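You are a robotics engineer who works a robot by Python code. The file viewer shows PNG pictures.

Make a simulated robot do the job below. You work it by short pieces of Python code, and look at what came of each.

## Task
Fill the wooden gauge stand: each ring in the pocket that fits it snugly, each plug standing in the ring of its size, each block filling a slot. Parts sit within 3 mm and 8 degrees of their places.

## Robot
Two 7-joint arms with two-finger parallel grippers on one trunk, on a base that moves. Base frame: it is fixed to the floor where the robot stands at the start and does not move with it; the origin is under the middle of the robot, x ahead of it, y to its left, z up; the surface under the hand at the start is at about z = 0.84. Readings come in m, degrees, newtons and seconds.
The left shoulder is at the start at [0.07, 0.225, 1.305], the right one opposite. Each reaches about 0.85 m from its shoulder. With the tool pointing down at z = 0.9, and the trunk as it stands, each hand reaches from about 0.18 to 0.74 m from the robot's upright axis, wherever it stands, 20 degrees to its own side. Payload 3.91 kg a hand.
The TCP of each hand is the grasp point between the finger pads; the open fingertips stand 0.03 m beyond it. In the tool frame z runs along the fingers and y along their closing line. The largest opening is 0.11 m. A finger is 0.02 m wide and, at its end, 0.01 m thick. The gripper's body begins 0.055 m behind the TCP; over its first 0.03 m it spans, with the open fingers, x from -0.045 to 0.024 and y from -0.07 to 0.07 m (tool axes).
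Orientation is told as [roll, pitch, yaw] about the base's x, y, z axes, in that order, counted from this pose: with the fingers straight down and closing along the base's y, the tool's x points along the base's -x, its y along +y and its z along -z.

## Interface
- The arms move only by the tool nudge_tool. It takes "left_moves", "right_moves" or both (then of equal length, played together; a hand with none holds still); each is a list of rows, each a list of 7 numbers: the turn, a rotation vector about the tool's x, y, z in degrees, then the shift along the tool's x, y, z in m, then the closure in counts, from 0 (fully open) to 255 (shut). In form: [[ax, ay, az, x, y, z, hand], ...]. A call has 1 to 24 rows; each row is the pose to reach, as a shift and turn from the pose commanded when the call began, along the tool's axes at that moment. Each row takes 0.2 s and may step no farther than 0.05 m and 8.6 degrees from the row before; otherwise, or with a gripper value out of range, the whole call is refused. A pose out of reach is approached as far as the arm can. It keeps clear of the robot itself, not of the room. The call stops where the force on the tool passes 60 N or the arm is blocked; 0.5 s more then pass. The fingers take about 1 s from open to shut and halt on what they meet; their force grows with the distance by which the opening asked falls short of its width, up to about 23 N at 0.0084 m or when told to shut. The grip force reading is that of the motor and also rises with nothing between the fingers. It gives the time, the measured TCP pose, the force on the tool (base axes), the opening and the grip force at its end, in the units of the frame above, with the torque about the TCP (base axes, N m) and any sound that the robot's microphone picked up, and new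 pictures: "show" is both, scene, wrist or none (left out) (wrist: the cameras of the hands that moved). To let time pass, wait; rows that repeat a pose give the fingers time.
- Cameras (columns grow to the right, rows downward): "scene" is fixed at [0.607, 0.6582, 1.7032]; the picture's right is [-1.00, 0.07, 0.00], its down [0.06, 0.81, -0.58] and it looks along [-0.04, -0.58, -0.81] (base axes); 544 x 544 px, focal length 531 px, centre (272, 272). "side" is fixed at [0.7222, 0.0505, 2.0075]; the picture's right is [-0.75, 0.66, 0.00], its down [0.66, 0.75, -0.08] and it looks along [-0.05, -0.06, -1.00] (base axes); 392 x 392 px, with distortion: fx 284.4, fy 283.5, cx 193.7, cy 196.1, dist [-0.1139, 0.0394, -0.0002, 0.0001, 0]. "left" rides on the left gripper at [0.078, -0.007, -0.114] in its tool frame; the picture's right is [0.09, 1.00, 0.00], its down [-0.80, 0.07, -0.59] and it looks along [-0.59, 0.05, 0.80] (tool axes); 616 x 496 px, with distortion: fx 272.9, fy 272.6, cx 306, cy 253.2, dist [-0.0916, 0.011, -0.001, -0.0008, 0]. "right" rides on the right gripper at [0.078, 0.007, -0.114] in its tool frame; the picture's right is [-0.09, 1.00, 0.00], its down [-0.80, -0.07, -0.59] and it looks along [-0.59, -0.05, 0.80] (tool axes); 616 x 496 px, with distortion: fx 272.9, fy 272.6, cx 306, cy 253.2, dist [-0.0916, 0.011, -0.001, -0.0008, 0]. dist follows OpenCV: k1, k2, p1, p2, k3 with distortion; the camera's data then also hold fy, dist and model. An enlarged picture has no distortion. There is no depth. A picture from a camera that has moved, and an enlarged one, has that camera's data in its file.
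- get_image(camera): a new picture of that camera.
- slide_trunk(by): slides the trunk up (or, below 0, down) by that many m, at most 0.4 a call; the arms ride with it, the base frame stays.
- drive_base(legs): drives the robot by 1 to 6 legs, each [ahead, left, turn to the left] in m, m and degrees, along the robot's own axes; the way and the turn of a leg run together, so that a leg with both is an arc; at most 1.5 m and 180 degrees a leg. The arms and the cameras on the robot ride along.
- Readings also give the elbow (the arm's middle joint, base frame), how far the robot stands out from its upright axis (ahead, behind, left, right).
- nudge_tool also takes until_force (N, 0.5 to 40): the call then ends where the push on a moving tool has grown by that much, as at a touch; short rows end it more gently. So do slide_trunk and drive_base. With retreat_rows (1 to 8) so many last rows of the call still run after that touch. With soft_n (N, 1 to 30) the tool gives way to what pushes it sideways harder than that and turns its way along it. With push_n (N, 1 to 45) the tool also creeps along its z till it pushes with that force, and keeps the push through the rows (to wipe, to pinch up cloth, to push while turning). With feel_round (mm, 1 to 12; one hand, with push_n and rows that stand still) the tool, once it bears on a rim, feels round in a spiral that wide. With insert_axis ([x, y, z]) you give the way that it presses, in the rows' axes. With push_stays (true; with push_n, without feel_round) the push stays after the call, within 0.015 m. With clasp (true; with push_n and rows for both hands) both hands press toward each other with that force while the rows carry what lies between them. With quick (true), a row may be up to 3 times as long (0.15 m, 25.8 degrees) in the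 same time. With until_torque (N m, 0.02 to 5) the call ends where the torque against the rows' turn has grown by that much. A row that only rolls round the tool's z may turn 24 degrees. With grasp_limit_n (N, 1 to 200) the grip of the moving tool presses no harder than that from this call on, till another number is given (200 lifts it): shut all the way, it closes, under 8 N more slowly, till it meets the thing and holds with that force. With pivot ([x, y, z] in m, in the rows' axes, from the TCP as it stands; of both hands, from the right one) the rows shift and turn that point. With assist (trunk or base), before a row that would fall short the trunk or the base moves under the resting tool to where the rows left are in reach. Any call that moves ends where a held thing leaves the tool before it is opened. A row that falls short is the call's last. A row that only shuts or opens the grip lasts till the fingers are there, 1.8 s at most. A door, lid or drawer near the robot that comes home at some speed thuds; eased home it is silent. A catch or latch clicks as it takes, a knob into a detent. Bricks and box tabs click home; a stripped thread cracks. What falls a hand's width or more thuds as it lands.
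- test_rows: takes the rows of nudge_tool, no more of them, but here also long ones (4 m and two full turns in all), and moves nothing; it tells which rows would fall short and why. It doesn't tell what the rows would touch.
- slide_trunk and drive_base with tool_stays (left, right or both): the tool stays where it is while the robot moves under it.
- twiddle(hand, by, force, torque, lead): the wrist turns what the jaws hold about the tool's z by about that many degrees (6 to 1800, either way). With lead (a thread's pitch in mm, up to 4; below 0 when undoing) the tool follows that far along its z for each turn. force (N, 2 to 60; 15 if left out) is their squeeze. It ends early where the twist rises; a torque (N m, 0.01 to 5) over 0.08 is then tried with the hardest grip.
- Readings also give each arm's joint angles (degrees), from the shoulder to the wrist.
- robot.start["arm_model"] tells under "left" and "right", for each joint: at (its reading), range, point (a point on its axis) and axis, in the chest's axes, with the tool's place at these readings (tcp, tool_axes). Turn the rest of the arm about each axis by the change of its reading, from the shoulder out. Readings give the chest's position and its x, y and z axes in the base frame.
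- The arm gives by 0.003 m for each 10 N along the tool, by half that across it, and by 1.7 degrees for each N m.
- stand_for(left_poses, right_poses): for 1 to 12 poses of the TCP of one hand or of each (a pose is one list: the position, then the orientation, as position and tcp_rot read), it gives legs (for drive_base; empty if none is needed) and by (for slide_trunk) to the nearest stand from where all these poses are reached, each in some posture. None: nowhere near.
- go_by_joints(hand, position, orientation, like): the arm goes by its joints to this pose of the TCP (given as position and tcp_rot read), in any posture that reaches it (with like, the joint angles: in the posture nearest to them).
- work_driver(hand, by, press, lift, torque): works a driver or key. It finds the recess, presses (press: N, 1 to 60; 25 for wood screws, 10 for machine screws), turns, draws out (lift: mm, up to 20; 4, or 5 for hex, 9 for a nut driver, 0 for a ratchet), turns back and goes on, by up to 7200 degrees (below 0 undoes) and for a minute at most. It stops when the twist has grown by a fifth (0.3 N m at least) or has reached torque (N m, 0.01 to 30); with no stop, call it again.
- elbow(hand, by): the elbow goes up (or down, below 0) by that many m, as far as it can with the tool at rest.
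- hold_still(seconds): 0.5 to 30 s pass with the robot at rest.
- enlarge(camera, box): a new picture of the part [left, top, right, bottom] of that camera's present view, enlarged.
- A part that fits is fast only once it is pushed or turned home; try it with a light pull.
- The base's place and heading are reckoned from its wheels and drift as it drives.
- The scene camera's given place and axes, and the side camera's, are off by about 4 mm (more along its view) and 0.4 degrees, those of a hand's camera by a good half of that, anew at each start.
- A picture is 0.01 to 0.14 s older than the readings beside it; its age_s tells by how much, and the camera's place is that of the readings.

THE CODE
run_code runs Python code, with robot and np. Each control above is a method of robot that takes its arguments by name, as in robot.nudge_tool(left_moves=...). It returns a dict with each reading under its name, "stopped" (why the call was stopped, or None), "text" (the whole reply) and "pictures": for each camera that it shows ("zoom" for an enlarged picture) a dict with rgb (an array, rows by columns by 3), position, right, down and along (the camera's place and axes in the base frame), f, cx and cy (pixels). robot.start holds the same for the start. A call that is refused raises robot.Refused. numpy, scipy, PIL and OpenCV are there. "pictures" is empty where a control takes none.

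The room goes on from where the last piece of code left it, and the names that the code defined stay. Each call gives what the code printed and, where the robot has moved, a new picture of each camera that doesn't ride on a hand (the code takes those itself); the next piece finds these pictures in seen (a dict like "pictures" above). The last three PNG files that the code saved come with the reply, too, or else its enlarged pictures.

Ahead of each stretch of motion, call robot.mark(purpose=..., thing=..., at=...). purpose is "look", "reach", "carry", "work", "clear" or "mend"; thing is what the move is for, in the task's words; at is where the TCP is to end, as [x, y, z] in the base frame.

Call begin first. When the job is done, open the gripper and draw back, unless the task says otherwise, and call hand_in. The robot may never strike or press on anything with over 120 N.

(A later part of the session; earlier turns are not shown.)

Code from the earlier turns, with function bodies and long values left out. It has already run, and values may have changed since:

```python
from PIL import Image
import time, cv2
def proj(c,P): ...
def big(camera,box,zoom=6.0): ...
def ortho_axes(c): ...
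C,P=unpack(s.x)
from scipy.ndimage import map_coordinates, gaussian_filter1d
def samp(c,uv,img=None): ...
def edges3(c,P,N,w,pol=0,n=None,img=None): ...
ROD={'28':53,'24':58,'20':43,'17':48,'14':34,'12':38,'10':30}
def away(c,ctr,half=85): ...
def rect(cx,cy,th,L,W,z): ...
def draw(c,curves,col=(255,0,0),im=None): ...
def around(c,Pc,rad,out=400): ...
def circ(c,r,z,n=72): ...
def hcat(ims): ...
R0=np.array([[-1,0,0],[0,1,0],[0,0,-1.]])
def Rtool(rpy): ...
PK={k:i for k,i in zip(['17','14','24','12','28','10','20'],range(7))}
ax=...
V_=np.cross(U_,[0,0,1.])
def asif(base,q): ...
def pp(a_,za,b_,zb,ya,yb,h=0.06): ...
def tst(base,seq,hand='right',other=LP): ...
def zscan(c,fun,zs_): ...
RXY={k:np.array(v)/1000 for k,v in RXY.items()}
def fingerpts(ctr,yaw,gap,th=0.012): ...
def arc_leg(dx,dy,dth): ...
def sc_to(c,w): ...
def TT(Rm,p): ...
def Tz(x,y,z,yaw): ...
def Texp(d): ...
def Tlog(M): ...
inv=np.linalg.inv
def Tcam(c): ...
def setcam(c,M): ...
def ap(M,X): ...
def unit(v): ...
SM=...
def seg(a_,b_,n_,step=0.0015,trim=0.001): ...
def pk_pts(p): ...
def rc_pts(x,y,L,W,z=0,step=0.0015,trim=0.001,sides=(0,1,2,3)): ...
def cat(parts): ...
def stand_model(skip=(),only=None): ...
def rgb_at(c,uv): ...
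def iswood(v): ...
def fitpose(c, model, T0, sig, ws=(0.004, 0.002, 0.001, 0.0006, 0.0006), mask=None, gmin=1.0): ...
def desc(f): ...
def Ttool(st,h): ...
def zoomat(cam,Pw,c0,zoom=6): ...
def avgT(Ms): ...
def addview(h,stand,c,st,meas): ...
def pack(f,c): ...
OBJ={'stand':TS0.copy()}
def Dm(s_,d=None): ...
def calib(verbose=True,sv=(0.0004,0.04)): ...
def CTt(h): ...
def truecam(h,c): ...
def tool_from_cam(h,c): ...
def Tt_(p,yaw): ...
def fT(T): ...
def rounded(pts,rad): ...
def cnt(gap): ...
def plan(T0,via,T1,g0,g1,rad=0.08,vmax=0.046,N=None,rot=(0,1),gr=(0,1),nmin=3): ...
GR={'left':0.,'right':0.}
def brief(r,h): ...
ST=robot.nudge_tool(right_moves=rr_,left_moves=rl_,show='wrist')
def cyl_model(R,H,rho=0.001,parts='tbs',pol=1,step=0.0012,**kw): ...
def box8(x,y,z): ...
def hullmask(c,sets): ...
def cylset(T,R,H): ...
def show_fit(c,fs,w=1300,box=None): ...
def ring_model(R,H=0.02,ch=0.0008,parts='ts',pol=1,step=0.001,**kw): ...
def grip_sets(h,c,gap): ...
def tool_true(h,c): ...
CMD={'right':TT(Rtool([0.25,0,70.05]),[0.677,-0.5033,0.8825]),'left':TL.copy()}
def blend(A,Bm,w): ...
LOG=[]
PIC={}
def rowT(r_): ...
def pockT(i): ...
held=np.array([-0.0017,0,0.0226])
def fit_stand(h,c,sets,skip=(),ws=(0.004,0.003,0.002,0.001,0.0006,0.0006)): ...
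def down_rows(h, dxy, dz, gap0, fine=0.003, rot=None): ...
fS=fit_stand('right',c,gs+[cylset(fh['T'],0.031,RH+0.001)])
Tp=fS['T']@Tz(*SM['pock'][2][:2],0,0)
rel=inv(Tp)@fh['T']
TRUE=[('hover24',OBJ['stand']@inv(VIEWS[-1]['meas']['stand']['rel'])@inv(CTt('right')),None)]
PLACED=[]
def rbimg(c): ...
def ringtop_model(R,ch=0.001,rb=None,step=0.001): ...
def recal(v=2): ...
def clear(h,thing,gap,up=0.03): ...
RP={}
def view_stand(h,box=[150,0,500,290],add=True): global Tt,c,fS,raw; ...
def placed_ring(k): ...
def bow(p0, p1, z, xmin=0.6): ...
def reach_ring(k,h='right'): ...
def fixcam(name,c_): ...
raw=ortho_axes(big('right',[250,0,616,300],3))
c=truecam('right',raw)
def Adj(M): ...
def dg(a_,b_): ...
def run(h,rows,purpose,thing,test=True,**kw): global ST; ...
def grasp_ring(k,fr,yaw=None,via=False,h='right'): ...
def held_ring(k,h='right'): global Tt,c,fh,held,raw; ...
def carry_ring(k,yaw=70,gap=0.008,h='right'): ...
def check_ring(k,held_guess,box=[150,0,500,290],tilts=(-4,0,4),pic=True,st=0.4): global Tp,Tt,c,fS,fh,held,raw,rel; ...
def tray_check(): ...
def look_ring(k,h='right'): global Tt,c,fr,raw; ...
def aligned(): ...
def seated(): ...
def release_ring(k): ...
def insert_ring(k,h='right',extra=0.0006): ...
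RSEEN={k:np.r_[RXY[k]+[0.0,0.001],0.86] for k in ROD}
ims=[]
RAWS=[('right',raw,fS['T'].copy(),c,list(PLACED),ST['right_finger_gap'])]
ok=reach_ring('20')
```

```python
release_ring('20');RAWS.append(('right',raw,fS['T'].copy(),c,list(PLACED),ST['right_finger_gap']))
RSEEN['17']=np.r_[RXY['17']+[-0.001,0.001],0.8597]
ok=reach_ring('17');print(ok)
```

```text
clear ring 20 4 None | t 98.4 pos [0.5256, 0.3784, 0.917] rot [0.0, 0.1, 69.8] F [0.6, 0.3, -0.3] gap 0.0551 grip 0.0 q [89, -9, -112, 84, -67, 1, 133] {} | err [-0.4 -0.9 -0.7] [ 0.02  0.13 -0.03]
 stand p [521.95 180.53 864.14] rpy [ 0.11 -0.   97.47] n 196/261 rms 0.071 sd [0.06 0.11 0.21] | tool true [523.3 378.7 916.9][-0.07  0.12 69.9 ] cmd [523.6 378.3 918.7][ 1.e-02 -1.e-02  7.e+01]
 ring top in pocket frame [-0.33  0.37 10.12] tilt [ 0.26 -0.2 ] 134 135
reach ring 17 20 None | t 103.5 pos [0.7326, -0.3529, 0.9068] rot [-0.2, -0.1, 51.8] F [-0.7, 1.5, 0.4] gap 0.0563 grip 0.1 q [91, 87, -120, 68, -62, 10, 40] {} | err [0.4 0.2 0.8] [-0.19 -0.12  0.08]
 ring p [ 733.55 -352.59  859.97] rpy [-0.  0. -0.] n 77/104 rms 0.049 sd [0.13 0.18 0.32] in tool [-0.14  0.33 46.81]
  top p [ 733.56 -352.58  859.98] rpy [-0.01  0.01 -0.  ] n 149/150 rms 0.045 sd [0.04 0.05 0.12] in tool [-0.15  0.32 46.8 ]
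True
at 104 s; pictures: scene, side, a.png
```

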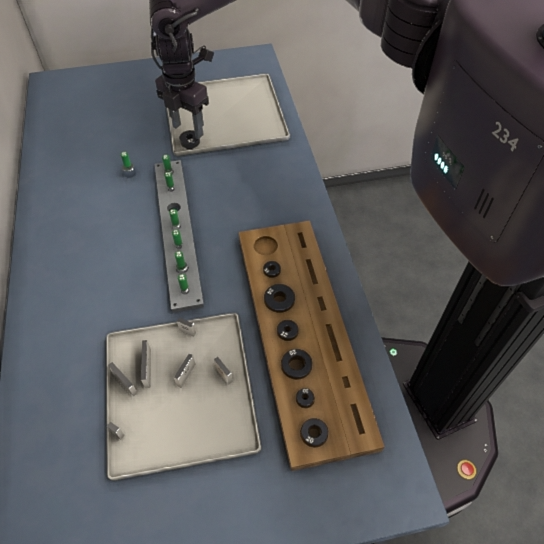

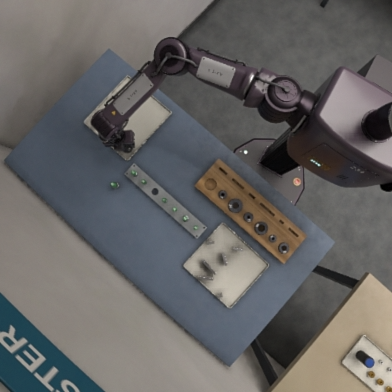

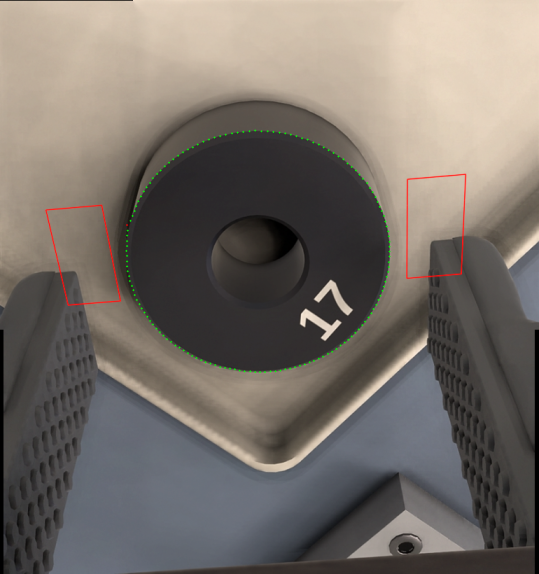

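```python
OVL=0.0085
grasp_ring('17',fr);held_ring('17')
assert abs(ST['right_finger_gap']-0.047)<0.002 and held[2]<0.0245
OFFP=np.array([0,0,0])
carry_ring('17');RAWS.append(('right',raw,fS['T'].copy(),c,list(PLACED)+['17'],ST['right_finger_gap']))
if aligned(): insert_ring('17');print(seated())
```

```text
reach ring 17 5 None | t 105.7 pos [0.732, -0.3525, 0.8812] rot [0.1, -0.1, 51.9] F [-0.4, 0.9, 0.2] gap 0.0465 grip 23.0 q [87, 84, -122, 66, -57, 13, 42] {} | err [-0.1 -0.5  0.1] [ 0.13 -0.07  0.14]
 held [ 0.55  0.03 20.9 ] 107 107 0.044
carry ring 17 14 None | t 109.5 pos [0.5731, -0.0064, 0.909] rot [0.0, 0.1, 69.7] F [0.0, 0.0, -3.0] gap 0.0465 grip 23.5 q [86, 73, -118, 129, -65, -20, 91] {} | err [-1.6 -1.  -0.2] [ 0.04  0.05 -0.04]
 ring p [574.92  -9.03 887.89] rpy [ 0.11  0.27 70.  ] n 106/107 rms 0.032 sd [0.12 0.04 0.23] in tool [ 0.62 -0.   20.69]
 stand p [522.28 181.32 861.39] rpy [-1.80e-01 -3.00e-02  9.75e+01] n 233/265 rms 0.104 sd [0.07 0.08 0.2 ]
 bottom in pocket frame [-1.37  0.83  8.52] axis tilt [ 0.22 -0.4 ] | tool true [574.6  -8.2 909.2][ 0.18  0.14 69.97] cmd [574.9  -7.  908.9][ 0.  0. 70.]
carry ring 17 6 None | t 111.0 pos [0.5768, -0.0043, 0.8945] rot [0.0, 0.2, 69.7] F [0.9, -2.3, 3.0] gap 0.0465 grip 22.7 q [84, 71, -119, 127, -62, -21, 90] {} | err [ 0.2 -0.2  1.4] [ 0.04  0.16 -0.06]
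 ring p [575.55  -7.23 872.54] rpy [ 2.000e-02 -1.000e-01  6.995e+01] n 100/106 rms 0.041 sd [0.16 0.04 0.34] in tool [ 0.87  0.03 20.48]
 stand p [522.34 181.22 861.44] rpy [-8.000e-02  1.000e-02  9.748e+01] n 186/226 rms 0.107 sd [0.07 0.11 0.29]
 bottom in pocket frame [ 0.55 -0.08 -6.97] axis tilt [-0.11 -0.05] | tool true [575.3  -6.  893.5][ 0.11  0.18 69.94] cmd [575.6  -5.5 892.4][ 0.  0. 70.]
True
at 111 s; pictures: scene, side, a.png
```

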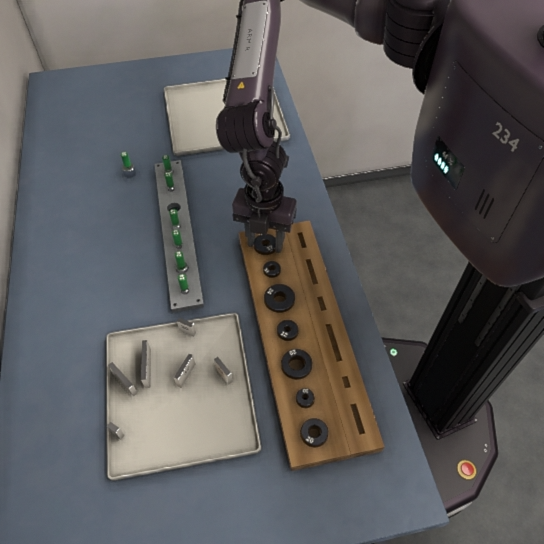

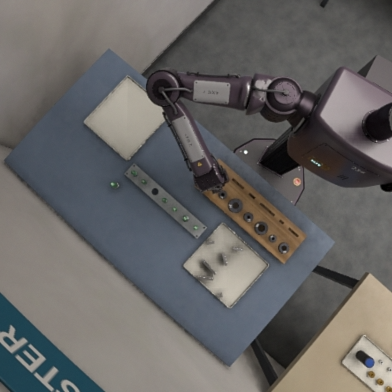

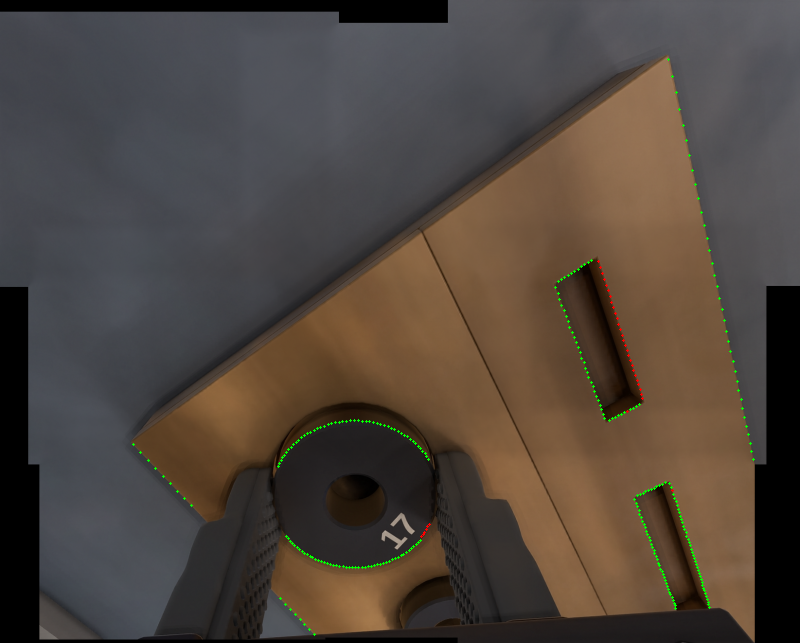

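```python
release_ring('17');RAWS.append(('right',raw,fS['T'].copy(),c,list(PLACED),ST['right_finger_gap']));recal(1)
PXY={k:P['p'+k][:2].copy() for k in ROD};PDONE=[]
def plug_check():
    zs_=fixcam('side',big('side',[100,160,215,240],5))
    Image.fromarray(draw(zs_,[circ(PXY[k],0.011,0.898) for k in ROD if k not in PDONE])).save('b.png')
plug_check()
def obstacles(skip=None):
    O=[]
    for k in ROD:
        pk=pockT(PK[k])[:2,3];O.append(('ring'+k,pk,ROD[k]/2000,0.872))
        if k==skip: continue
        O.append(('plug'+k,pk,0.008,0.914) if k in PDONE else ('plug'+k,PXY[k],0.008,0.898))
    return O
def clearance(h,rows,gap,hang=None,skip=None,extra=()):
    Ts=[CMD[h]]+[CMD[h]@rowT(r_) for r_ in rows];best=(9,None)
    X=np.vstack([box8([-.01,0,.01],[sg*gap/2,sg*(gap/2+0.011)],[0.03]) for sg in(-1,1)])
    if hang is not None: X=np.vstack([X,hang])
    for i,(A,B_) in enumerate(zip(Ts[:-1],Ts[1:])):
        for u in np.linspace(0,1,8):
            Q=ap(blend(A,B_,u),X)
            for nm,xy,r_,z in obstacles(skip)+list(extra):
                d=np.hypot(np.maximum(np.linalg.norm(Q[:,:2]-xy,axis=1)-r_,0),np.maximum(Q[:,2]-z,0)).min()
                if d<best[0]: best=(round(d,4),nm,i)
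    return best
PYAW=70;PG=0.032
def reach_plug(k,h='right'):
    T1=Tt_([*(PXY[k]+[0,0.0005]),0.898+0.03+0.011],PYAW);p0=CMD[h][:3,3];z=0.968
    a_=p0+unit(np.r_[T1[:2,3]-p0[:2],0])*0.03;a_[2]=z
    rows=plan(CMD[h],[a_,[T1[0,3],T1[1,3],z]],T1,GR[h],cnt(PG),rad=[(0.04,0.06),(0.07,0.024)],gr=(0.1,0.8),vmax=0.042)
    cl=clearance(h,rows,PG);print(' clearance',cl);assert cl[0]>0.006
    run(h,rows,'reach','plug '+k)
reach_plug('20')
raw=ortho_axes(big('right',[200,100,420,290],6));c=truecam('right',raw);Tt=tool_true('right',c)
Image.fromarray(np.clip(draw(c,[circ(PXY['20'],0.008,0.898),circ(PXY['20'],0.010,0.858)])*1.3,0,255).astype(np.uint8)).save('a.png')
```

```text
clear ring 17 4 None | t 113.4 pos [0.5764, -0.0031, 0.9188] rot [0.0, 0.2, 69.7] F [0.1, -0.1, -0.1] gap 0.0596 grip 0.1 q [87, 73, -116, 130, -67, -19, 92] {} | err [ 0.2  1.1 -0.4] [ 0.03  0.13 -0.05]
 stand p [521.85 181.72 861.55] rpy [-1.700e-01 -4.000e-02  9.748e+01] n 243/280 rms 0.105 sd [0.07 0.08 0.19] | tool true [576.3  -5.1 917.8][ 0.16  0.21 69.96] cmd [575.6  -5.5 918.4][1.e-02 1.e-02 7.e+01]
 ring top in pocket frame [ 0.64 -0.2  10.43] tilt [ 0.41 -0.38] 144 150
cost 125.6 339 fg [-0.38  0.55 -0.09]
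 X left [0.1  0.63 0.52][0.14 0.02 0.13]
 X right [-0.38 -0.87  1.75][-0.23 -0.03  0.15]
 D 0 [-1.44 -0.2   0.37][-0.11  0.1  -0.01]
 D 1 [-2.01 -2.07 -0.01][-0.01  0.01  0.2 ]
  view [ 0.19  0.01 -0.43][-0.04  0.02  0.01]
 clearance (np.float64(0.0135), 'plug20', 10)
reach plug 20 11 None | t 116.4 pos [0.7796, -0.2446, 0.9382] rot [0.0, 0.2, 69.9] F [0.8, -0.3, -0.7] gap 0.0314 grip 0.0 q [93, 79, -113, 76, -70, 5, 36] {} | err [ 0.  -1.3 -0.2] [0.   0.27 0.09]
at 116 s; pictures: scene, side, b.png, a.png
```

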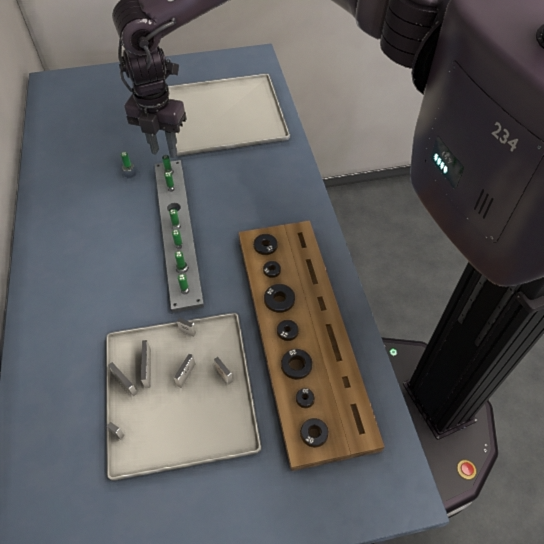

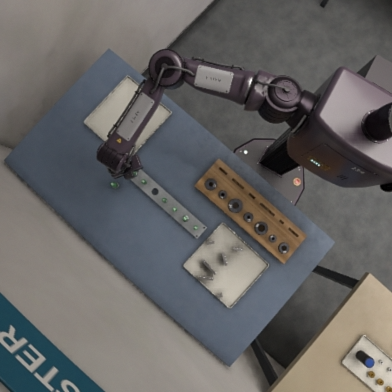

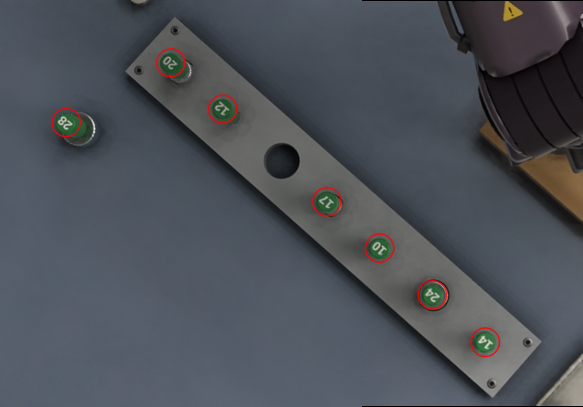

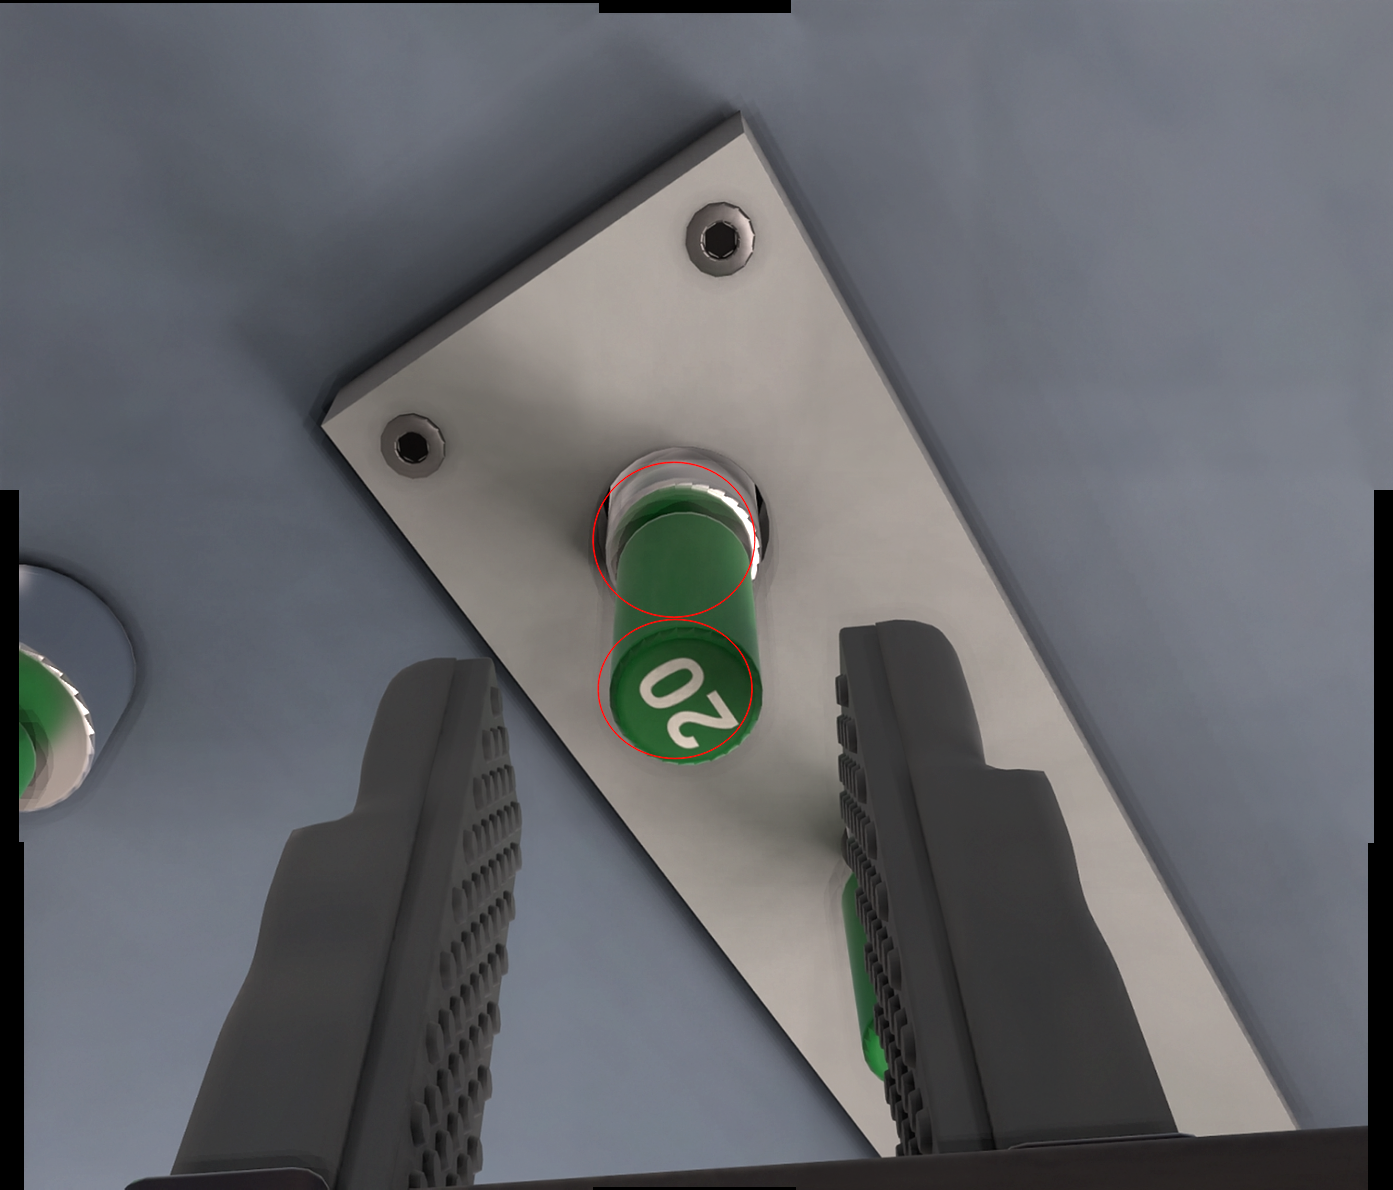

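```python
def grimg(c):
    if '_gr' not in c or c['_gr'].shape!=c['rgb'].shape[:2]:
        v=cv2.GaussianBlur(c['rgb'].astype(np.float32),(0,0),0.6);c['_gr']=-(v[...,1]-(v[...,0]+v[...,2])/2)*1.5
    return c['_gr']
def handle_model(R,L,ch=0.0008,parts='tsb',step=0.0006):
    base=ring_model(R,L,ch,parts.replace('s',''),step=step)['f']
    def f(co):
        out=[base(co)] if parts!='s' else [];d=np.linalg.norm(co[:2]);a0=np.arctan2(co[1],co[0])
        if 's' in parts:
            for sg in(-1,1):
                a_=a0+sg*np.arccos(R/d);e1=np.array([np.cos(a_),np.sin(a_),0]);out.append(seg(e1*R+[0,0,-ch],e1*R+[0,0,-L+ch],e1,step*1.5,0.0003))
        return cat(out)
    return dict(f=f,pol=1,img=grimg)
for k in('28','17','10','14','12'):
    o=[]
    for R in(0.0075,0.00775,0.008):
        f_=fitpose(C['scene'],handle_model(R,0.034,parts='ts'),Tz(*PXY[k],0.898,0),[.002,.002,.0002,.05,.05,.01],ws=(0.0015,0.001,0.0007));o.append((R,round(float(np.mean(f_['r'][f_['inl']]))*1000,2),f_['n']))
    f_=fitpose(C['scene'],handle_model(0.008,0.034,parts='ts'),Tz(*PXY[k],0.898,0),[.002,.002,.0002,.05,.05,.01],ws=(0.0015,0.001,0.0007))
    T_=f_['T'];th=away(C['scene'],T_[:2,3],30)+np.pi;zz=np.arange(0.858,0.872,0.0001)
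    v=np.array([samp(C['scene'],proj(C['scene'],np.c_[T_[0,3]+0.008*np.cos(th),T_[1,3]+0.008*np.sin(th),z+0*th]),grimg(C['scene'])).mean() for z in zz])
    print(k,o,(T_[:3,3]*1000).round(1),'handle bottom',zz[np.gradient(v).argmin()].round(4))
cc=around(C['scene'],[*PXY['28'],0.868],0.04,800);f_=fitpose(C['scene'],handle_model(0.008,0.034,parts='ts'),Tz(*PXY['28'],0.898,0),[.002,.002,.0002,.05,.05,.01],ws=(0.0015,0.001,0.0007));x28=f_['T'][:2,3]
z28=truecam('right',zoomat('right',ap(inv(Dm(1)),[*PXY['28'],0.866]),PIC['right'],4));z28['rgb']=np.clip(z28['rgb']*1.4,0,255).astype(np.uint8)
Image.fromarray(hcat([draw(cc,[circ(x28,0.0138,0.839),circ(x28,0.0138,0.857),circ(x28,0.008,0.865),circ(x28,0.008,0.897)]),z28['rgb']])).save('a.png')
```

```text
28 [(0.0075, -0.2, 111), (0.00775, -0.03, 112), (0.008, 0.15, 113)] [ 871.6 -261.8  898. ] handle bottom 0.8661
17 [(0.0075, -0.18, 101), (0.00775, -0.03, 112), (0.008, 0.15, 113)] [757.5 -80.4 898. ] handle bottom 0.8663
10 [(0.0075, -0.13, 90), (0.00775, -0.03, 112), (0.008, 0.15, 111)] [750.3 -25.6 898. ] handle bottom 0.8663
14 [(0.0075, -0.09, 83), (0.00775, -0.04, 111), (0.008, 0.13, 109)] [735.8  83.7 898. ] handle bottom 0.8664
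12 [(0.0075, -0.17, 100), (0.00775, -0.03, 112), (0.008, 0.15, 113)] [ 771.9 -189.6  898. ] handle bottom 0.8663
at 116 s; pictures: a.png
```

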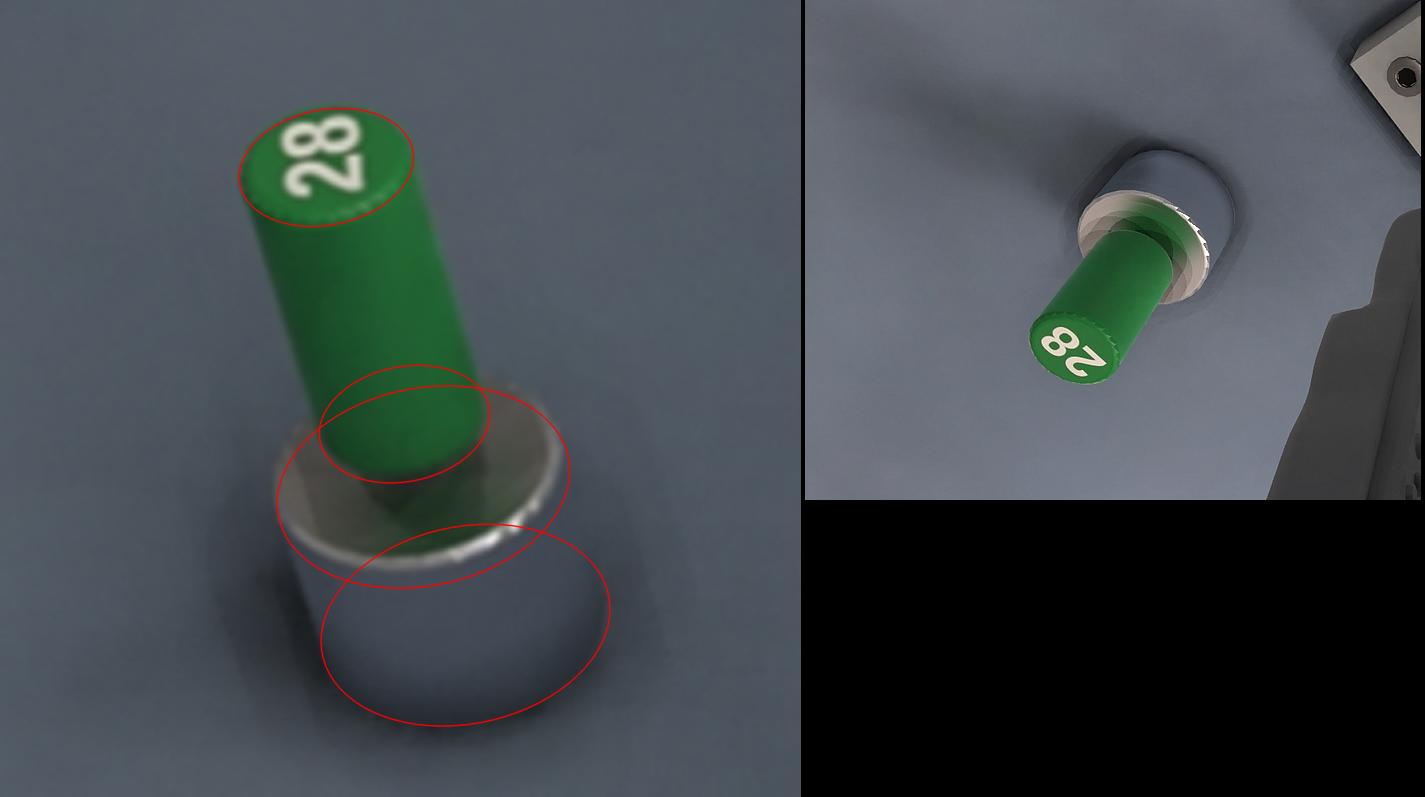

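```python
HR,HL,HC=0.0079,0.032,0.001
def look_plug(k,h='right',newpic=True):
    global raw,c,fp,Tt
    if newpic: raw=ortho_axes(big(h,[262,160,365,275],6));c=truecam(h,raw);Tt=tool_true(h,c)
    mk=hullmask(c,grip_sets(h,c,ST[h+'_finger_gap']))
    fp=fitpose(c,handle_model(HR,HL,HC,'ts'),Tz(*PXY[k],0.898,0),[.01,.01,.0004,.1,.1,.01],ws=(0.004,0.002,0.001,0.0006),mask=mk)
    print(' plug',desc(fp),'in tool',((inv(Tt)@fp['T'])[:3,3]*1000).round(2));return fp['n']>0.7*fp['ntot']
look_plug('20',newpic=False)
mk=hullmask(c,grip_sets('right',c,ST['right_finger_gap']))
for R in (0.0078,0.0079,0.008):
    f_=fitpose(c,handle_model(R,HL,HC,'ts'),fp['T'],[.01,.01,.01,.1,.1,.01],ws=(0.001,0.0006),mask=mk);print(R,desc(f_))
def grasp_plug(k,h='right',dep=0.024):
    p0=CMD[h][:3,3];tgt=fp['T'][:3,3]+[0,0,0.03-dep]-Tt[:3,3]+p0;T1=Tt_(tgt,PYAW)
    rows=plan(CMD[h],[[tgt[0],tgt[1],p0[2]-0.009]],T1,GR[h],GR[h],rad=[(0.01,0.006)],nmin=4,rot=(0,0.6))
    rows.append(rows[-1][:6]+[255.]);run(h,rows,'reach','plug '+k)
grasp_plug('20')
raw=ortho_axes(big('right',[262,160,365,275],6));c=truecam('right',raw);Tt=tool_true('right',c)
mk=hullmask(c,grip_sets('right',c,ST['right_finger_gap']))
fh=fitpose(c,handle_model(HR,HL,HC,'ts'),Tt@TT(R0,[0,0,0.006]),[.003,.0003,.001,.2,.2,.01],ws=(0.003,0.002,0.001,0.0006),mask=mk);print(desc(fh),(inv(Tt)@fh['T'])[:3,3]*1000)
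Image.fromarray(np.clip(show_fit(c,[fh],900)*1.4,0,255).astype(np.uint8)).save('a.png')
```

```text
plug p [ 777.94 -242.82  898.64] rpy [-0.01  0.01 -0.  ] n 109/109 rms 0.097 sd [0.08 0.18 0.33] in tool [-2.5   1.18 40.68]
0.0078 p [ 777.13 -244.72  902.45] rpy [-0.    0.03 -0.  ] n 106/108 rms 0.039 sd [0.09 0.19 0.37]
0.0079 p [ 777.53 -243.82  900.55] rpy [-0.01  0.03 -0.  ] n 107/109 rms 0.039 sd [0.09 0.19 0.37]
0.008 p [ 777.93 -242.92  898.62] rpy [-0.01  0.03 -0.  ] n 107/109 rms 0.039 sd [0.09 0.19 0.37]
reach plug 20 5 None | t 118.8 pos [0.7779, -0.2415, 0.9026] rot [-0.1, 0.1, 69.9] F [0.2, 0.3, 0.5] gap 0.0150 grip 23.2 q [87, 77, -114, 74, -63, 6, 37] {} | err [-0.2 -0.7 -1.4] [-0.07  0.13  0.12]
p [ 779.11 -241.94  897.26] rpy [-5.000e-02  1.500e-01  7.014e+01] n 25/25 rms 0.037 sd [0.69 0.09 0.94] [-0.51857662 -0.01700511  5.93691556]
at 119 s; pictures: scene, side, a.png
```

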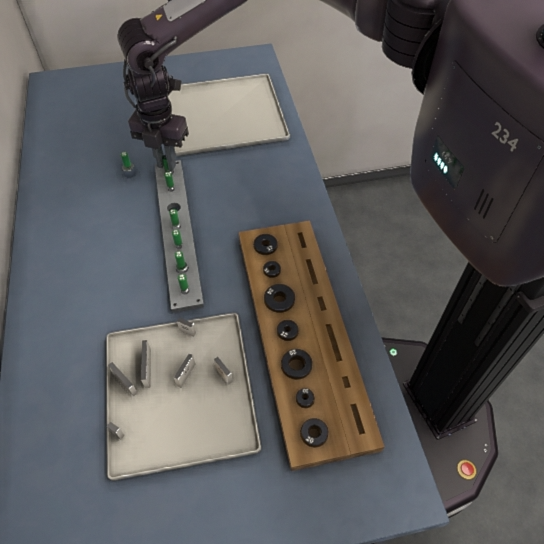

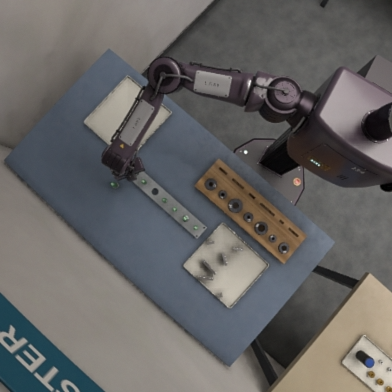

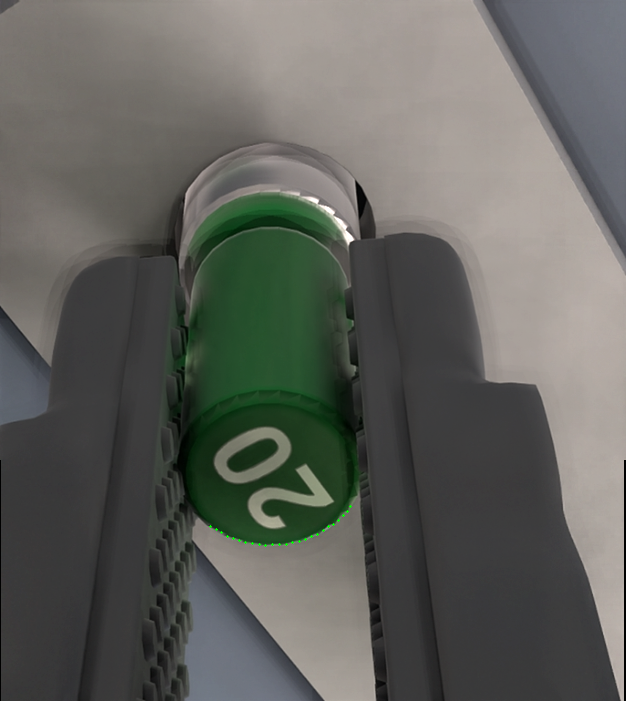

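```python
HR=0.008;PL=0.060
held=(inv(Tt)@fh['T'])[:3,3]
def ringT(k): return pockT(PK[k])@Tz(RP[k][0],RP[k][1],0.010,0)
def carry_plug(k,h='right',gap=0.008,z=0.99):
    T1=Tt_(ringT(k)[:3,3]+[0,0,gap+PL]-Rtool([0,0,PYAW])@held+OFFP,PYAW);p0=CMD[h][:3,3]
    hang=np.vstack([circ(held,int(k)/2000,held[2]+PL,12),circ(held,int(k)/2000,held[2]+PL-0.02,12)])
    side=V_*-0.0
    rows=plan(CMD[h],[[p0[0],p0[1],z],[T1[0,3],T1[1,3],z]],T1,255,255,rad=[(0.05,0.05),(0.07,0.022)],vmax=0.042)
    # straight, gentle draw out of the hole, and a straight last centimetre
    up=CMD[h][:3,:3].T@[0,0,1.]
    if len(rows)<23: rows=[[0,0,0,*[float(v) for v in up*0.006],255.]]+rows
    if len(rows)<24:
        last=rows.pop();a_=np.array(rows[-1]);b_=np.array(last);rows+=[[float(v) for v in a_+(b_-a_)*0.7],last]
    print(' first rows',[np.round(CMD[h][:3,:3]@np.array(r_[3:6])*1000,1).tolist() for r_ in rows[:4]])
    cl=clearance(h,rows,0.016,hang,skip=k);print(' clearance',cl);assert cl[0]>0.006
    run(h,rows,'carry','plug '+k)
OFFP=np.array([0,-0.0018,0])
carry_plug('20')
raw=ortho_axes(big('right',[130,0,520,290],4));c=truecam('right',raw);Tt=tool_true('right',c)
z6=truecam('right',ortho_axes(big('right',[262,130,365,275],6)))
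zs_=fixcam('scene',zoomat('scene',ringT('20')[:3,3]+[0,0,0.02],seen['scene']))
Image.fromarray(np.clip(hcat([z6['rgb'],zs_['rgb']])*1.5,0,255).astype(np.uint8)).save('a.png')
```

```text
first rows [[-0.0, -0.0, 6.0], [-0.0, -0.0, 11.1], [-0.0, 0.0, 36.2], [-4.4, 10.7, 72.4]]
 clearance (np.float64(0.008), 'ring20', 22)
carry plug 20 23 None | t 124.6 pos [0.5248, 0.3793, 0.9464] rot [-0.2, 0.1, 69.9] F [1.7, 0.2, -1.2] gap 0.0149 grip 22.9 q [93, -9, -111, 87, -68, 4, 135] {} | err [-1.1  0.3 -0.4] [-0.14  0.14  0.14]
at 125 s; pictures: scene, side, a.png
```

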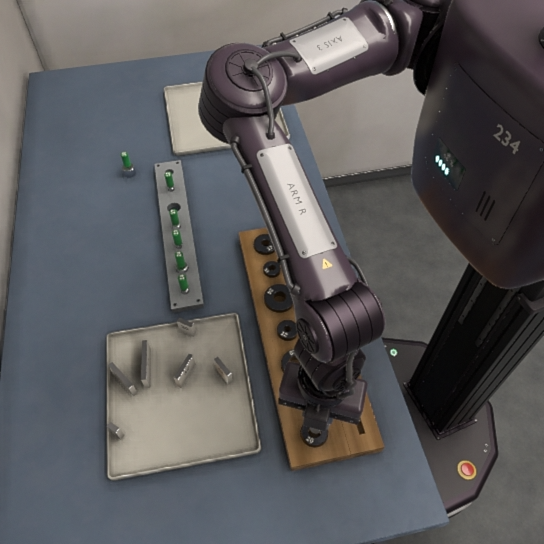

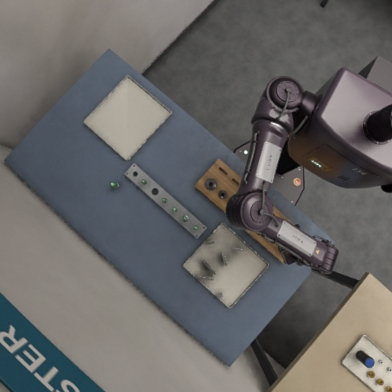

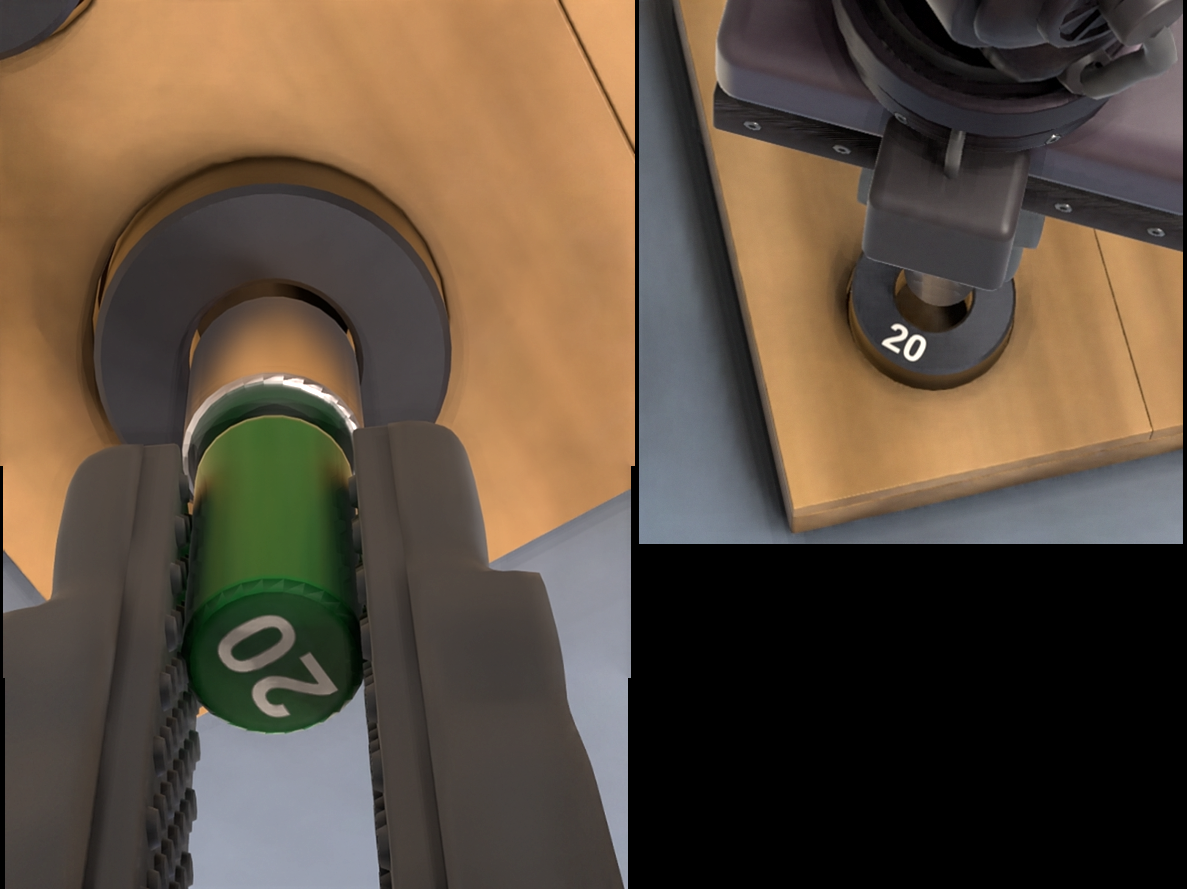

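```python
def arc_model(R,z,side,half=60,step=0.0005,pol=0,img=None):
    def f(co):
        a0=np.arctan2(co[1],co[0])+(0 if side=='near' else np.pi);m=max(12,int(2*np.radians(half)*R/step));th=a0+np.radians(np.linspace(-half,half,m))
        e=np.c_[np.cos(th),np.sin(th),0*th];return e*R+[0,0,z],e,np.c_[-e[:,1],e[:,0],0*th]
    d=dict(f=f,pol=pol)
    if img: d['img']=img
    return d
def fit_ring_target(k,h='right',plugT=None):
    global fS,fr,Tp
    gs=grip_sets(h,c,ST[h+'_finger_gap']);ps=[cylset(plugT,0.009,0.034),cylset(plugT@Tz(0,0,-0.037,0),int(k)/2000+0.0012,0.024)]
    others=[cylset(OBJ['stand']@Tz(*SM['pock'][PK[j]][:2],0.011,0),ROD[j]/2000+0.004,0.012) for j in PLACED]
    pl_=[cylset(pockT(PK[j])@Tz(0,0,0.054,0),0.011,0.045) for j in PDONE]
    fS=fit_stand(h,c,gs+others+ps+pl_,skip=list(range(7)));Tp=fS['T']@Tz(*SM['pock'][PK[k]][:2],0,0)
    fr=fitpose(z6,ringtop_model(ROD[k]/2000),Tp@Tz(RP[k][0],RP[k][1],0.0102,0),[.002,.002,.0003,.05,.05,.01],ws=(0.0015,0.001,0.0006,0.0006),mask=hullmask(z6,gs+ps),gmin=0.5)
    print(' stand',desc(fS));print(' ring',desc(fr),'in pocket',((inv(Tp)@fr['T'])[:3,3]*1000).round(2),'was',(RP[k]*1000).round(2))
    tt=OBJ['stand']@inv(fS['T'])@Tt;TRUE.append((k,tt,CMD[h].copy(),np.array(ST[h+'_joint angles']),ST[h+'_ft_force'],len(LOG)));print(' tool true',fT(tt),'cmd',fT(CMD[h]))
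Th=Tt@TT(R0,held);mk=hullmask(z6,grip_sets('right',z6,ST['right_finger_gap']))
fh=fitpose(z6,handle_model(HR,HL,HC,'t'),Th,[.003,.0002,.0002,.05,.05,.01],ws=(0.002,0.001,0.0006),mask=mk);Th=fh['T'];print(desc(fh),(inv(Tt)@Th)[:3,3]*1000)
fit_ring_target('20',plugT=Th)
def scan_arc(cam,T_,R,zs2,side='near',half=40,img=None):
    co=ap(inv(T_),cam['position']);v=[]
    for z in zs2: v.append(samp(cam,proj(cam,ap(T_,arc_model(R,z,side,half)['f'](co)[0])),img).mean())
    return np.array(v)
zz=np.arange(-0.066,-0.026,0.0001)
import matplotlib;matplotlib.use('Agg');import matplotlib.pyplot as plt
fig,ax=plt.subplots(1,2,figsize=(13,4))
ax[0].plot(zz*1000,scan_arc(z6,Th,0.008,zz),label='R8');ax[0].plot(zz*1000,scan_arc(z6,Th,0.0097,zz),label='R9.7');ax[0].legend();ax[0].grid()
# head width across the view at mid-height
co=ap(inv(Th),z6['position']);a0=np.arctan2(co[1],co[0]);rr2=np.arange(0.0085,0.011,0.00005)
for sg in(-1,1):
    v=[]
    for R in rr2:
        a_=a0+sg*np.arccos(R/np.linalg.norm(co[:2]));X=np.array([[R*np.cos(a_),R*np.sin(a_),z] for z in np.linspace(-0.046,-0.054,10)]);v.append(samp(z6,proj(z6,ap(Th,X)),rbimg(z6)).mean())
    ax[1].plot(rr2*1000,v)
ax[1].grid();fig.savefig('b.png',dpi=90);plt.close(fig)
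rel=inv(fr['T'])@Th;print('plug bottom in ring frame',ap(rel,[0,0,-PL])*1000)
# scene cross-check
Tr_map=OBJ['stand']@inv(fS['T'])@fr['T']
frs=fitpose(zs_,ringtop_model(ROD['20']/2000),Tr_map,[.002,.002,.0001,.05,.05,.01],ws=(0.002,0.001,0.0006),gmin=0.5);print(desc(frs),Tr_map[:3,3]*1000)
Tps=frs['T']@rel;cc=around(zs_,frs['T'][:3,3],0.03,700);cc['rgb']=np.clip(cc['rgb']*1.6,0,255).astype(np.uint8)
Image.fromarray(hcat([draw(cc,[ap(Tps,circ([0,0],0.0097,-0.059)),ap(frs['T'],circ([0,0],0.0215,-0.001))]),np.clip(show_fit(z6,[fr,fh],600)*1.4,0,255).astype(np.uint8)])).save('a.png')
```

```text
p [522.55 378.75 938.87] rpy [-0.09  0.17 70.17] n 23/24 rms 0.047 sd [0.16 0.09 0.2 ] [-0.46031751 -0.0921651   5.93778034]
 stand p [521.65 181.24 861.72] rpy [2.20e-01 2.00e-02 9.75e+01] n 221/262 rms 0.087 sd [0.06 0.11 0.28]
 ring p [523.33 380.12 871.7 ] rpy [2.20e-01 2.00e-02 9.75e+01] n 79/81 rms 0.031 sd [0.06 0.04 0.21] in pocket [-0.2   0.44 10.14] was [-0.33  0.37 10.12]
 tool true [522.1 378.6 945.2][-2.800e-01  5.000e-02  7.015e+01] cmd [523.1 378.  945.8][-1.000e-02  0.000e+00  7.001e+01]
Traceback (most recent call last):
  File "code62", line 26, in <module>
    import matplotlib;matplotlib.use('Agg');import matplotlib.pyplot as plt
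    ^^^^^^^^^^^^^^^^^
ModuleNotFoundError: No module named 'matplotlib'
at 125 s; pictures: none, as the robot has not moved
```

```python
from scipy.signal import find_peaks
def peaks(xs_,v,n=5):
    g=gaussian_filter1d(v,1.0,order=1);i,_=find_peaks(np.abs(g));i=i[np.argsort(-np.abs(g[i]))[:n]];return [(round(xs_[j]*1000,2),round(float(g[j]),1)) for j in sorted(i)]
print('R8',peaks(zz,scan_arc(z6,Th,0.008,zz)));print('R9.7',peaks(zz,scan_arc(z6,Th,0.0097,zz),7))
co=ap(inv(Th),z6['position']);a0=np.arctan2(co[1],co[0]);rr2=np.arange(0.0085,0.011,0.00005)
for sg in(-1,1):
  for zr in((-0.043,-0.049),(-0.05,-0.056)):
    v=[]
    for R in rr2:
        a_=a0+sg*np.arccos(R/np.linalg.norm(co[:2]));X=np.array([[R*np.cos(a_),R*np.sin(a_),z] for z in np.linspace(*zr,10)]);v.append(samp(z6,proj(z6,ap(Th,X))).mean())
    print(sg,zr,peaks(rr2,np.array(v),2))
rel=inv(fr['T'])@Th;print('plug bottom in ring frame',ap(rel,[0,0,-PL])*1000)
Tr_map=OBJ['stand']@inv(fS['T'])@fr['T']
frs=fitpose(zs_,ringtop_model(ROD['20']/2000),Tr_map,[.002,.002,.0001,.05,.05,.01],ws=(0.002,0.001,0.0006),gmin=0.5);print(desc(frs),Tr_map[:3,3]*1000)
Tps=frs['T']@rel;cc=around(zs_,frs['T'][:3,3],0.03,700);cc['rgb']=np.clip(cc['rgb']*1.6,0,255).astype(np.uint8)
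print('scene',peaks(zz,scan_arc(zs_,Tps,0.0097,zz),4))
Image.fromarray(hcat([draw(cc,[ap(Tps,circ([0,0],0.0097,-0.059)),ap(frs['T'],circ([0,0],0.0215,-0.001))]),np.clip(show_fit(z6,[fr,fh],600)*1.4,0,255).astype(np.uint8)])).save('a.png')
```

```text
R8 [(np.float64(-64.8), 2.2), (np.float64(-42.1), 4.2), (np.float64(-40.5), -8.9), (np.float64(-33.0), 8.5), (np.float64(-32.3), -3.5)]
R9.7 [(np.float64(-64.3), -1.2), (np.float64(-60.2), 3.1), (np.float64(-38.3), 4.0), (np.float64(-37.9), 3.9), (np.float64(-36.3), -7.7), (np.float64(-33.1), -1.0), (np.float64(-29.2), 4.5)]
-1 (-0.043, -0.049) [(np.float64(8.95), -4.7), (np.float64(9.9), -3.6)]
-1 (-0.05, -0.056) [(np.float64(9.35), -1.1), (np.float64(9.9), -3.2)]
1 (-0.043, -0.049) [(np.float64(9.05), -3.9), (np.float64(9.6), -6.0)]
1 (-0.05, -0.056) [(np.float64(9.05), -1.2), (np.float64(9.6), -3.3)]
plug bottom in ring frame [-1.46489708  0.9697318   7.1611734 ]
p [523.18 380.08 872.14] rpy [-0.    0.   97.47] n 92/135 rms 0.116 sd [0.07 0.06 0.1 ] [523.40252794 380.4244908  872.14417898]
scene [(np.float64(-54.5), 1.3), (np.float64(-34.8), -0.2), (np.float64(-33.5), -0.5), (np.float64(-33.1), -0.6)]
at 125 s; pictures: a.png
```

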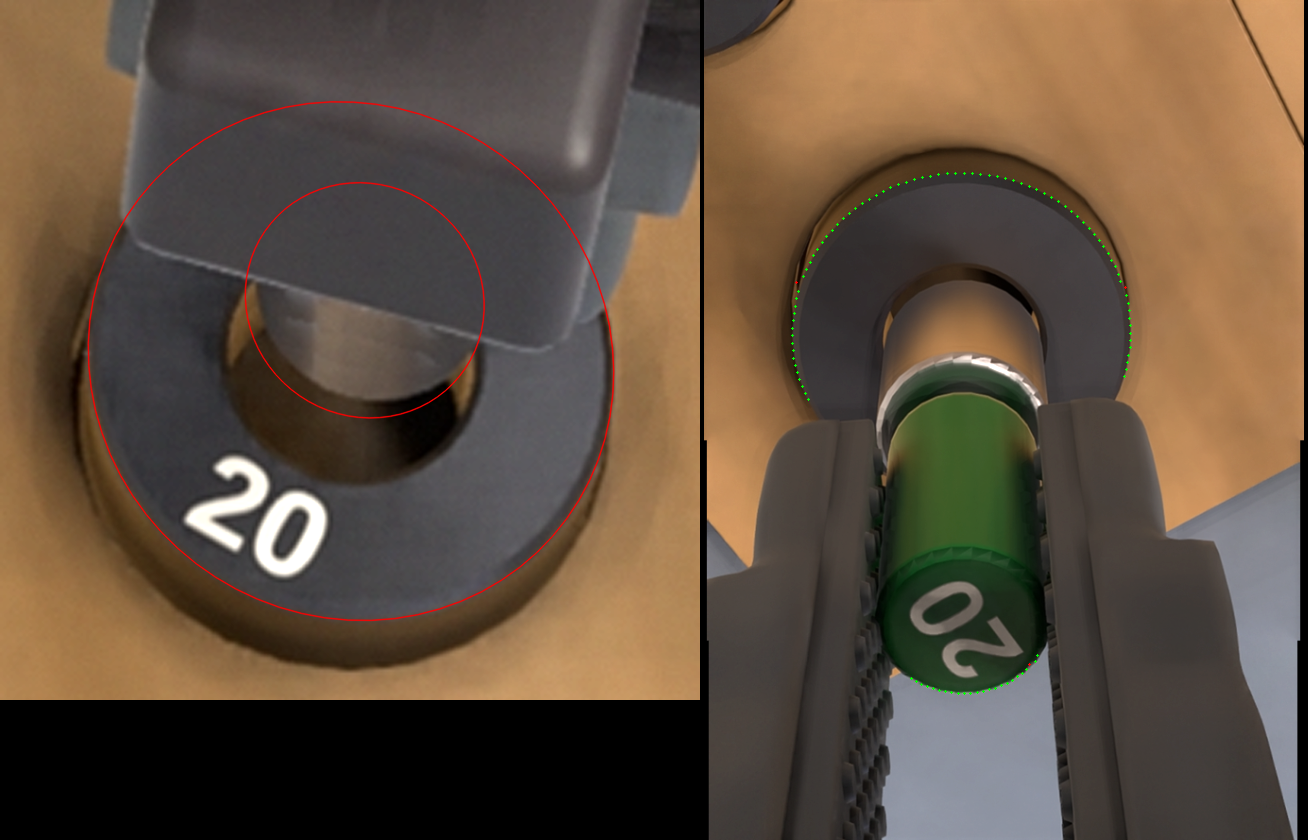

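```python
def fitmulti(items,T0,sig,ws,gmin=0.5,start=None):
    # items: (camera, model, mask, weight)
    T=(T0 if start is None else start).copy();sg=np.r_[sig[:3],np.radians(sig[3:])]
    for w in ws:
        Js,ts,s0s,Qs,ids,ntot=[],[],[],[],[],[]
        for j,(c,model,mask,wgt) in enumerate(items):
            H_,W_=c['rgb'].shape[:2];img=model['img'](c) if 'img' in model else None
            co=ap(inv(T),c['position']);X,N,Tg=model['f'](co);n=unit(np.cross(Tg,X-co));n*=np.sign((n*N).sum(1))[:,None]
            Xw=ap(T,X);nw=n@T[:3,:3].T;dep=(Xw-c['position'])@c['along'];uv=proj(c,Xw)
            ok=(uv[:,0]>3)&(uv[:,0]<W_-3)&(uv[:,1]>3)&(uv[:,1]<H_-3)
            if mask is not None: ok[ok]&=mask(uv[ok])
            ntot.append(int(ok.sum()))
            if ok.sum()<2: continue
            X,n,Xw,nw,dep=X[ok],n[ok],Xw[ok],nw[ok],dep[ok]
            Q,g=edges3(c,Xw,nw,min(w,model.get('wmax',1)),model['pol'],img=img);ok=g>gmin
            Js.append(np.c_[n,np.cross(X,n)][ok]);ts.append(((Q-Xw)*nw).sum(1)[ok]);s0s.append(np.maximum(0.00006,0.5*dep[ok]/c['f'])/wgt);Qs.append(Q[ok]);ids.append(np.full(ok.sum(),j))
        J,t,s0,Q,ids=np.vstack(Js),np.concatenate(ts),np.concatenate(s0s),np.vstack(Qs),np.concatenate(ids)
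        e0=Tlog(inv(T0)@T);d=np.zeros(6)
        for it in range(15):
            sc=np.maximum(w*0.7*0.8**it,2*s0);r=J@d-t;wt=1/(1+(r/sc)**2)**2/s0**2/8
            d=np.linalg.solve((J*wt[:,None]).T@J+np.diag(1/sg**2),(J*wt[:,None]).T@t-e0/sg**2)
        T=T@Texp(d)
    r=J@d-t;inl=np.abs(r)<3*s0;cov=inv((J*wt[:,None]).T@J+np.diag(1/sg**2))
    parts=[(int((inl&(ids==j)).sum()),ntot[j],round(float(np.median(r[ids==j]))*1000,2) if (ids==j).any() else None) for j in range(len(items))]
    return dict(T=T,n=int(inl.sum()),ntot=sum(ntot),rms=float(np.sqrt(np.mean(r[inl]**2))*1000),sd=np.sqrt(np.diag(cov)),Q=Q,inl=inl,parts=parts,ids=ids,r=r)
def plug_items(k,cam,gap):
    mk=hullmask(cam,grip_sets('right',cam,gap+0.001));Rh=int(k)/2000-0.00025
    return [(cam,handle_model(HR,HL,HC,'t'),mk,1),(cam,dict(arc_model(0.008,-0.0322,'near',55,pol=0),wmax=0.0007),mk,0.6),(cam,dict(arc_model(Rh,-0.059,'near',70,pol=-1),wmax=0.0008),mk,1)]
T0=Tt@TT(R0,held);Ts=Tt@TT(R0,held+[0.001,0,-0.0014])
fh=fitmulti(plug_items('20',z6,ST['right_finger_gap']),T0,[.003,.0002,.002,.25,.25,.01],(0.001,0.0006,0.0005),start=Ts)
print(desc(fh),fh['parts'],(inv(Tt)@fh['T'])[:3,3]*1000)
rel=inv(fr['T'])@fh['T'];print('plug bottom in ring frame',ap(rel,[0,0,-PL])*1000,np.degrees(rel[:2,2]))
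Tps=frs['T']@rel;print('scene',peaks(zz,scan_arc(zs_,Tps,0.00975,zz),2))
Image.fromarray(hcat([draw(cc,[ap(Tps,circ([0,0],0.00975,-0.059)),ap(frs['T'],circ([0,0],0.0215,-0.001))]),np.clip(show_fit(z6,[fr,fh],600)*1.4,0,255).astype(np.uint8)])).save('a.png')
```

```text
p [522.15 377.89 940.12] rpy [7.000e-02 6.000e-02 7.017e+01] n 94/103 rms 0.045 sd [0.33 0.09 0.45] [(24, 26, -0.01), (30, 30, -0.04), (40, 47, 0.01)] [ 0.48288926 -0.01088186  4.69280421]
plug bottom in ring frame [-2.07696486  1.58392462  8.4060128 ] [-0.00072487  0.1253421 ]
scene [(np.float64(-57.9), 1.5), (np.float64(-36.9), -0.6)]
at 125 s; pictures: a.png
```

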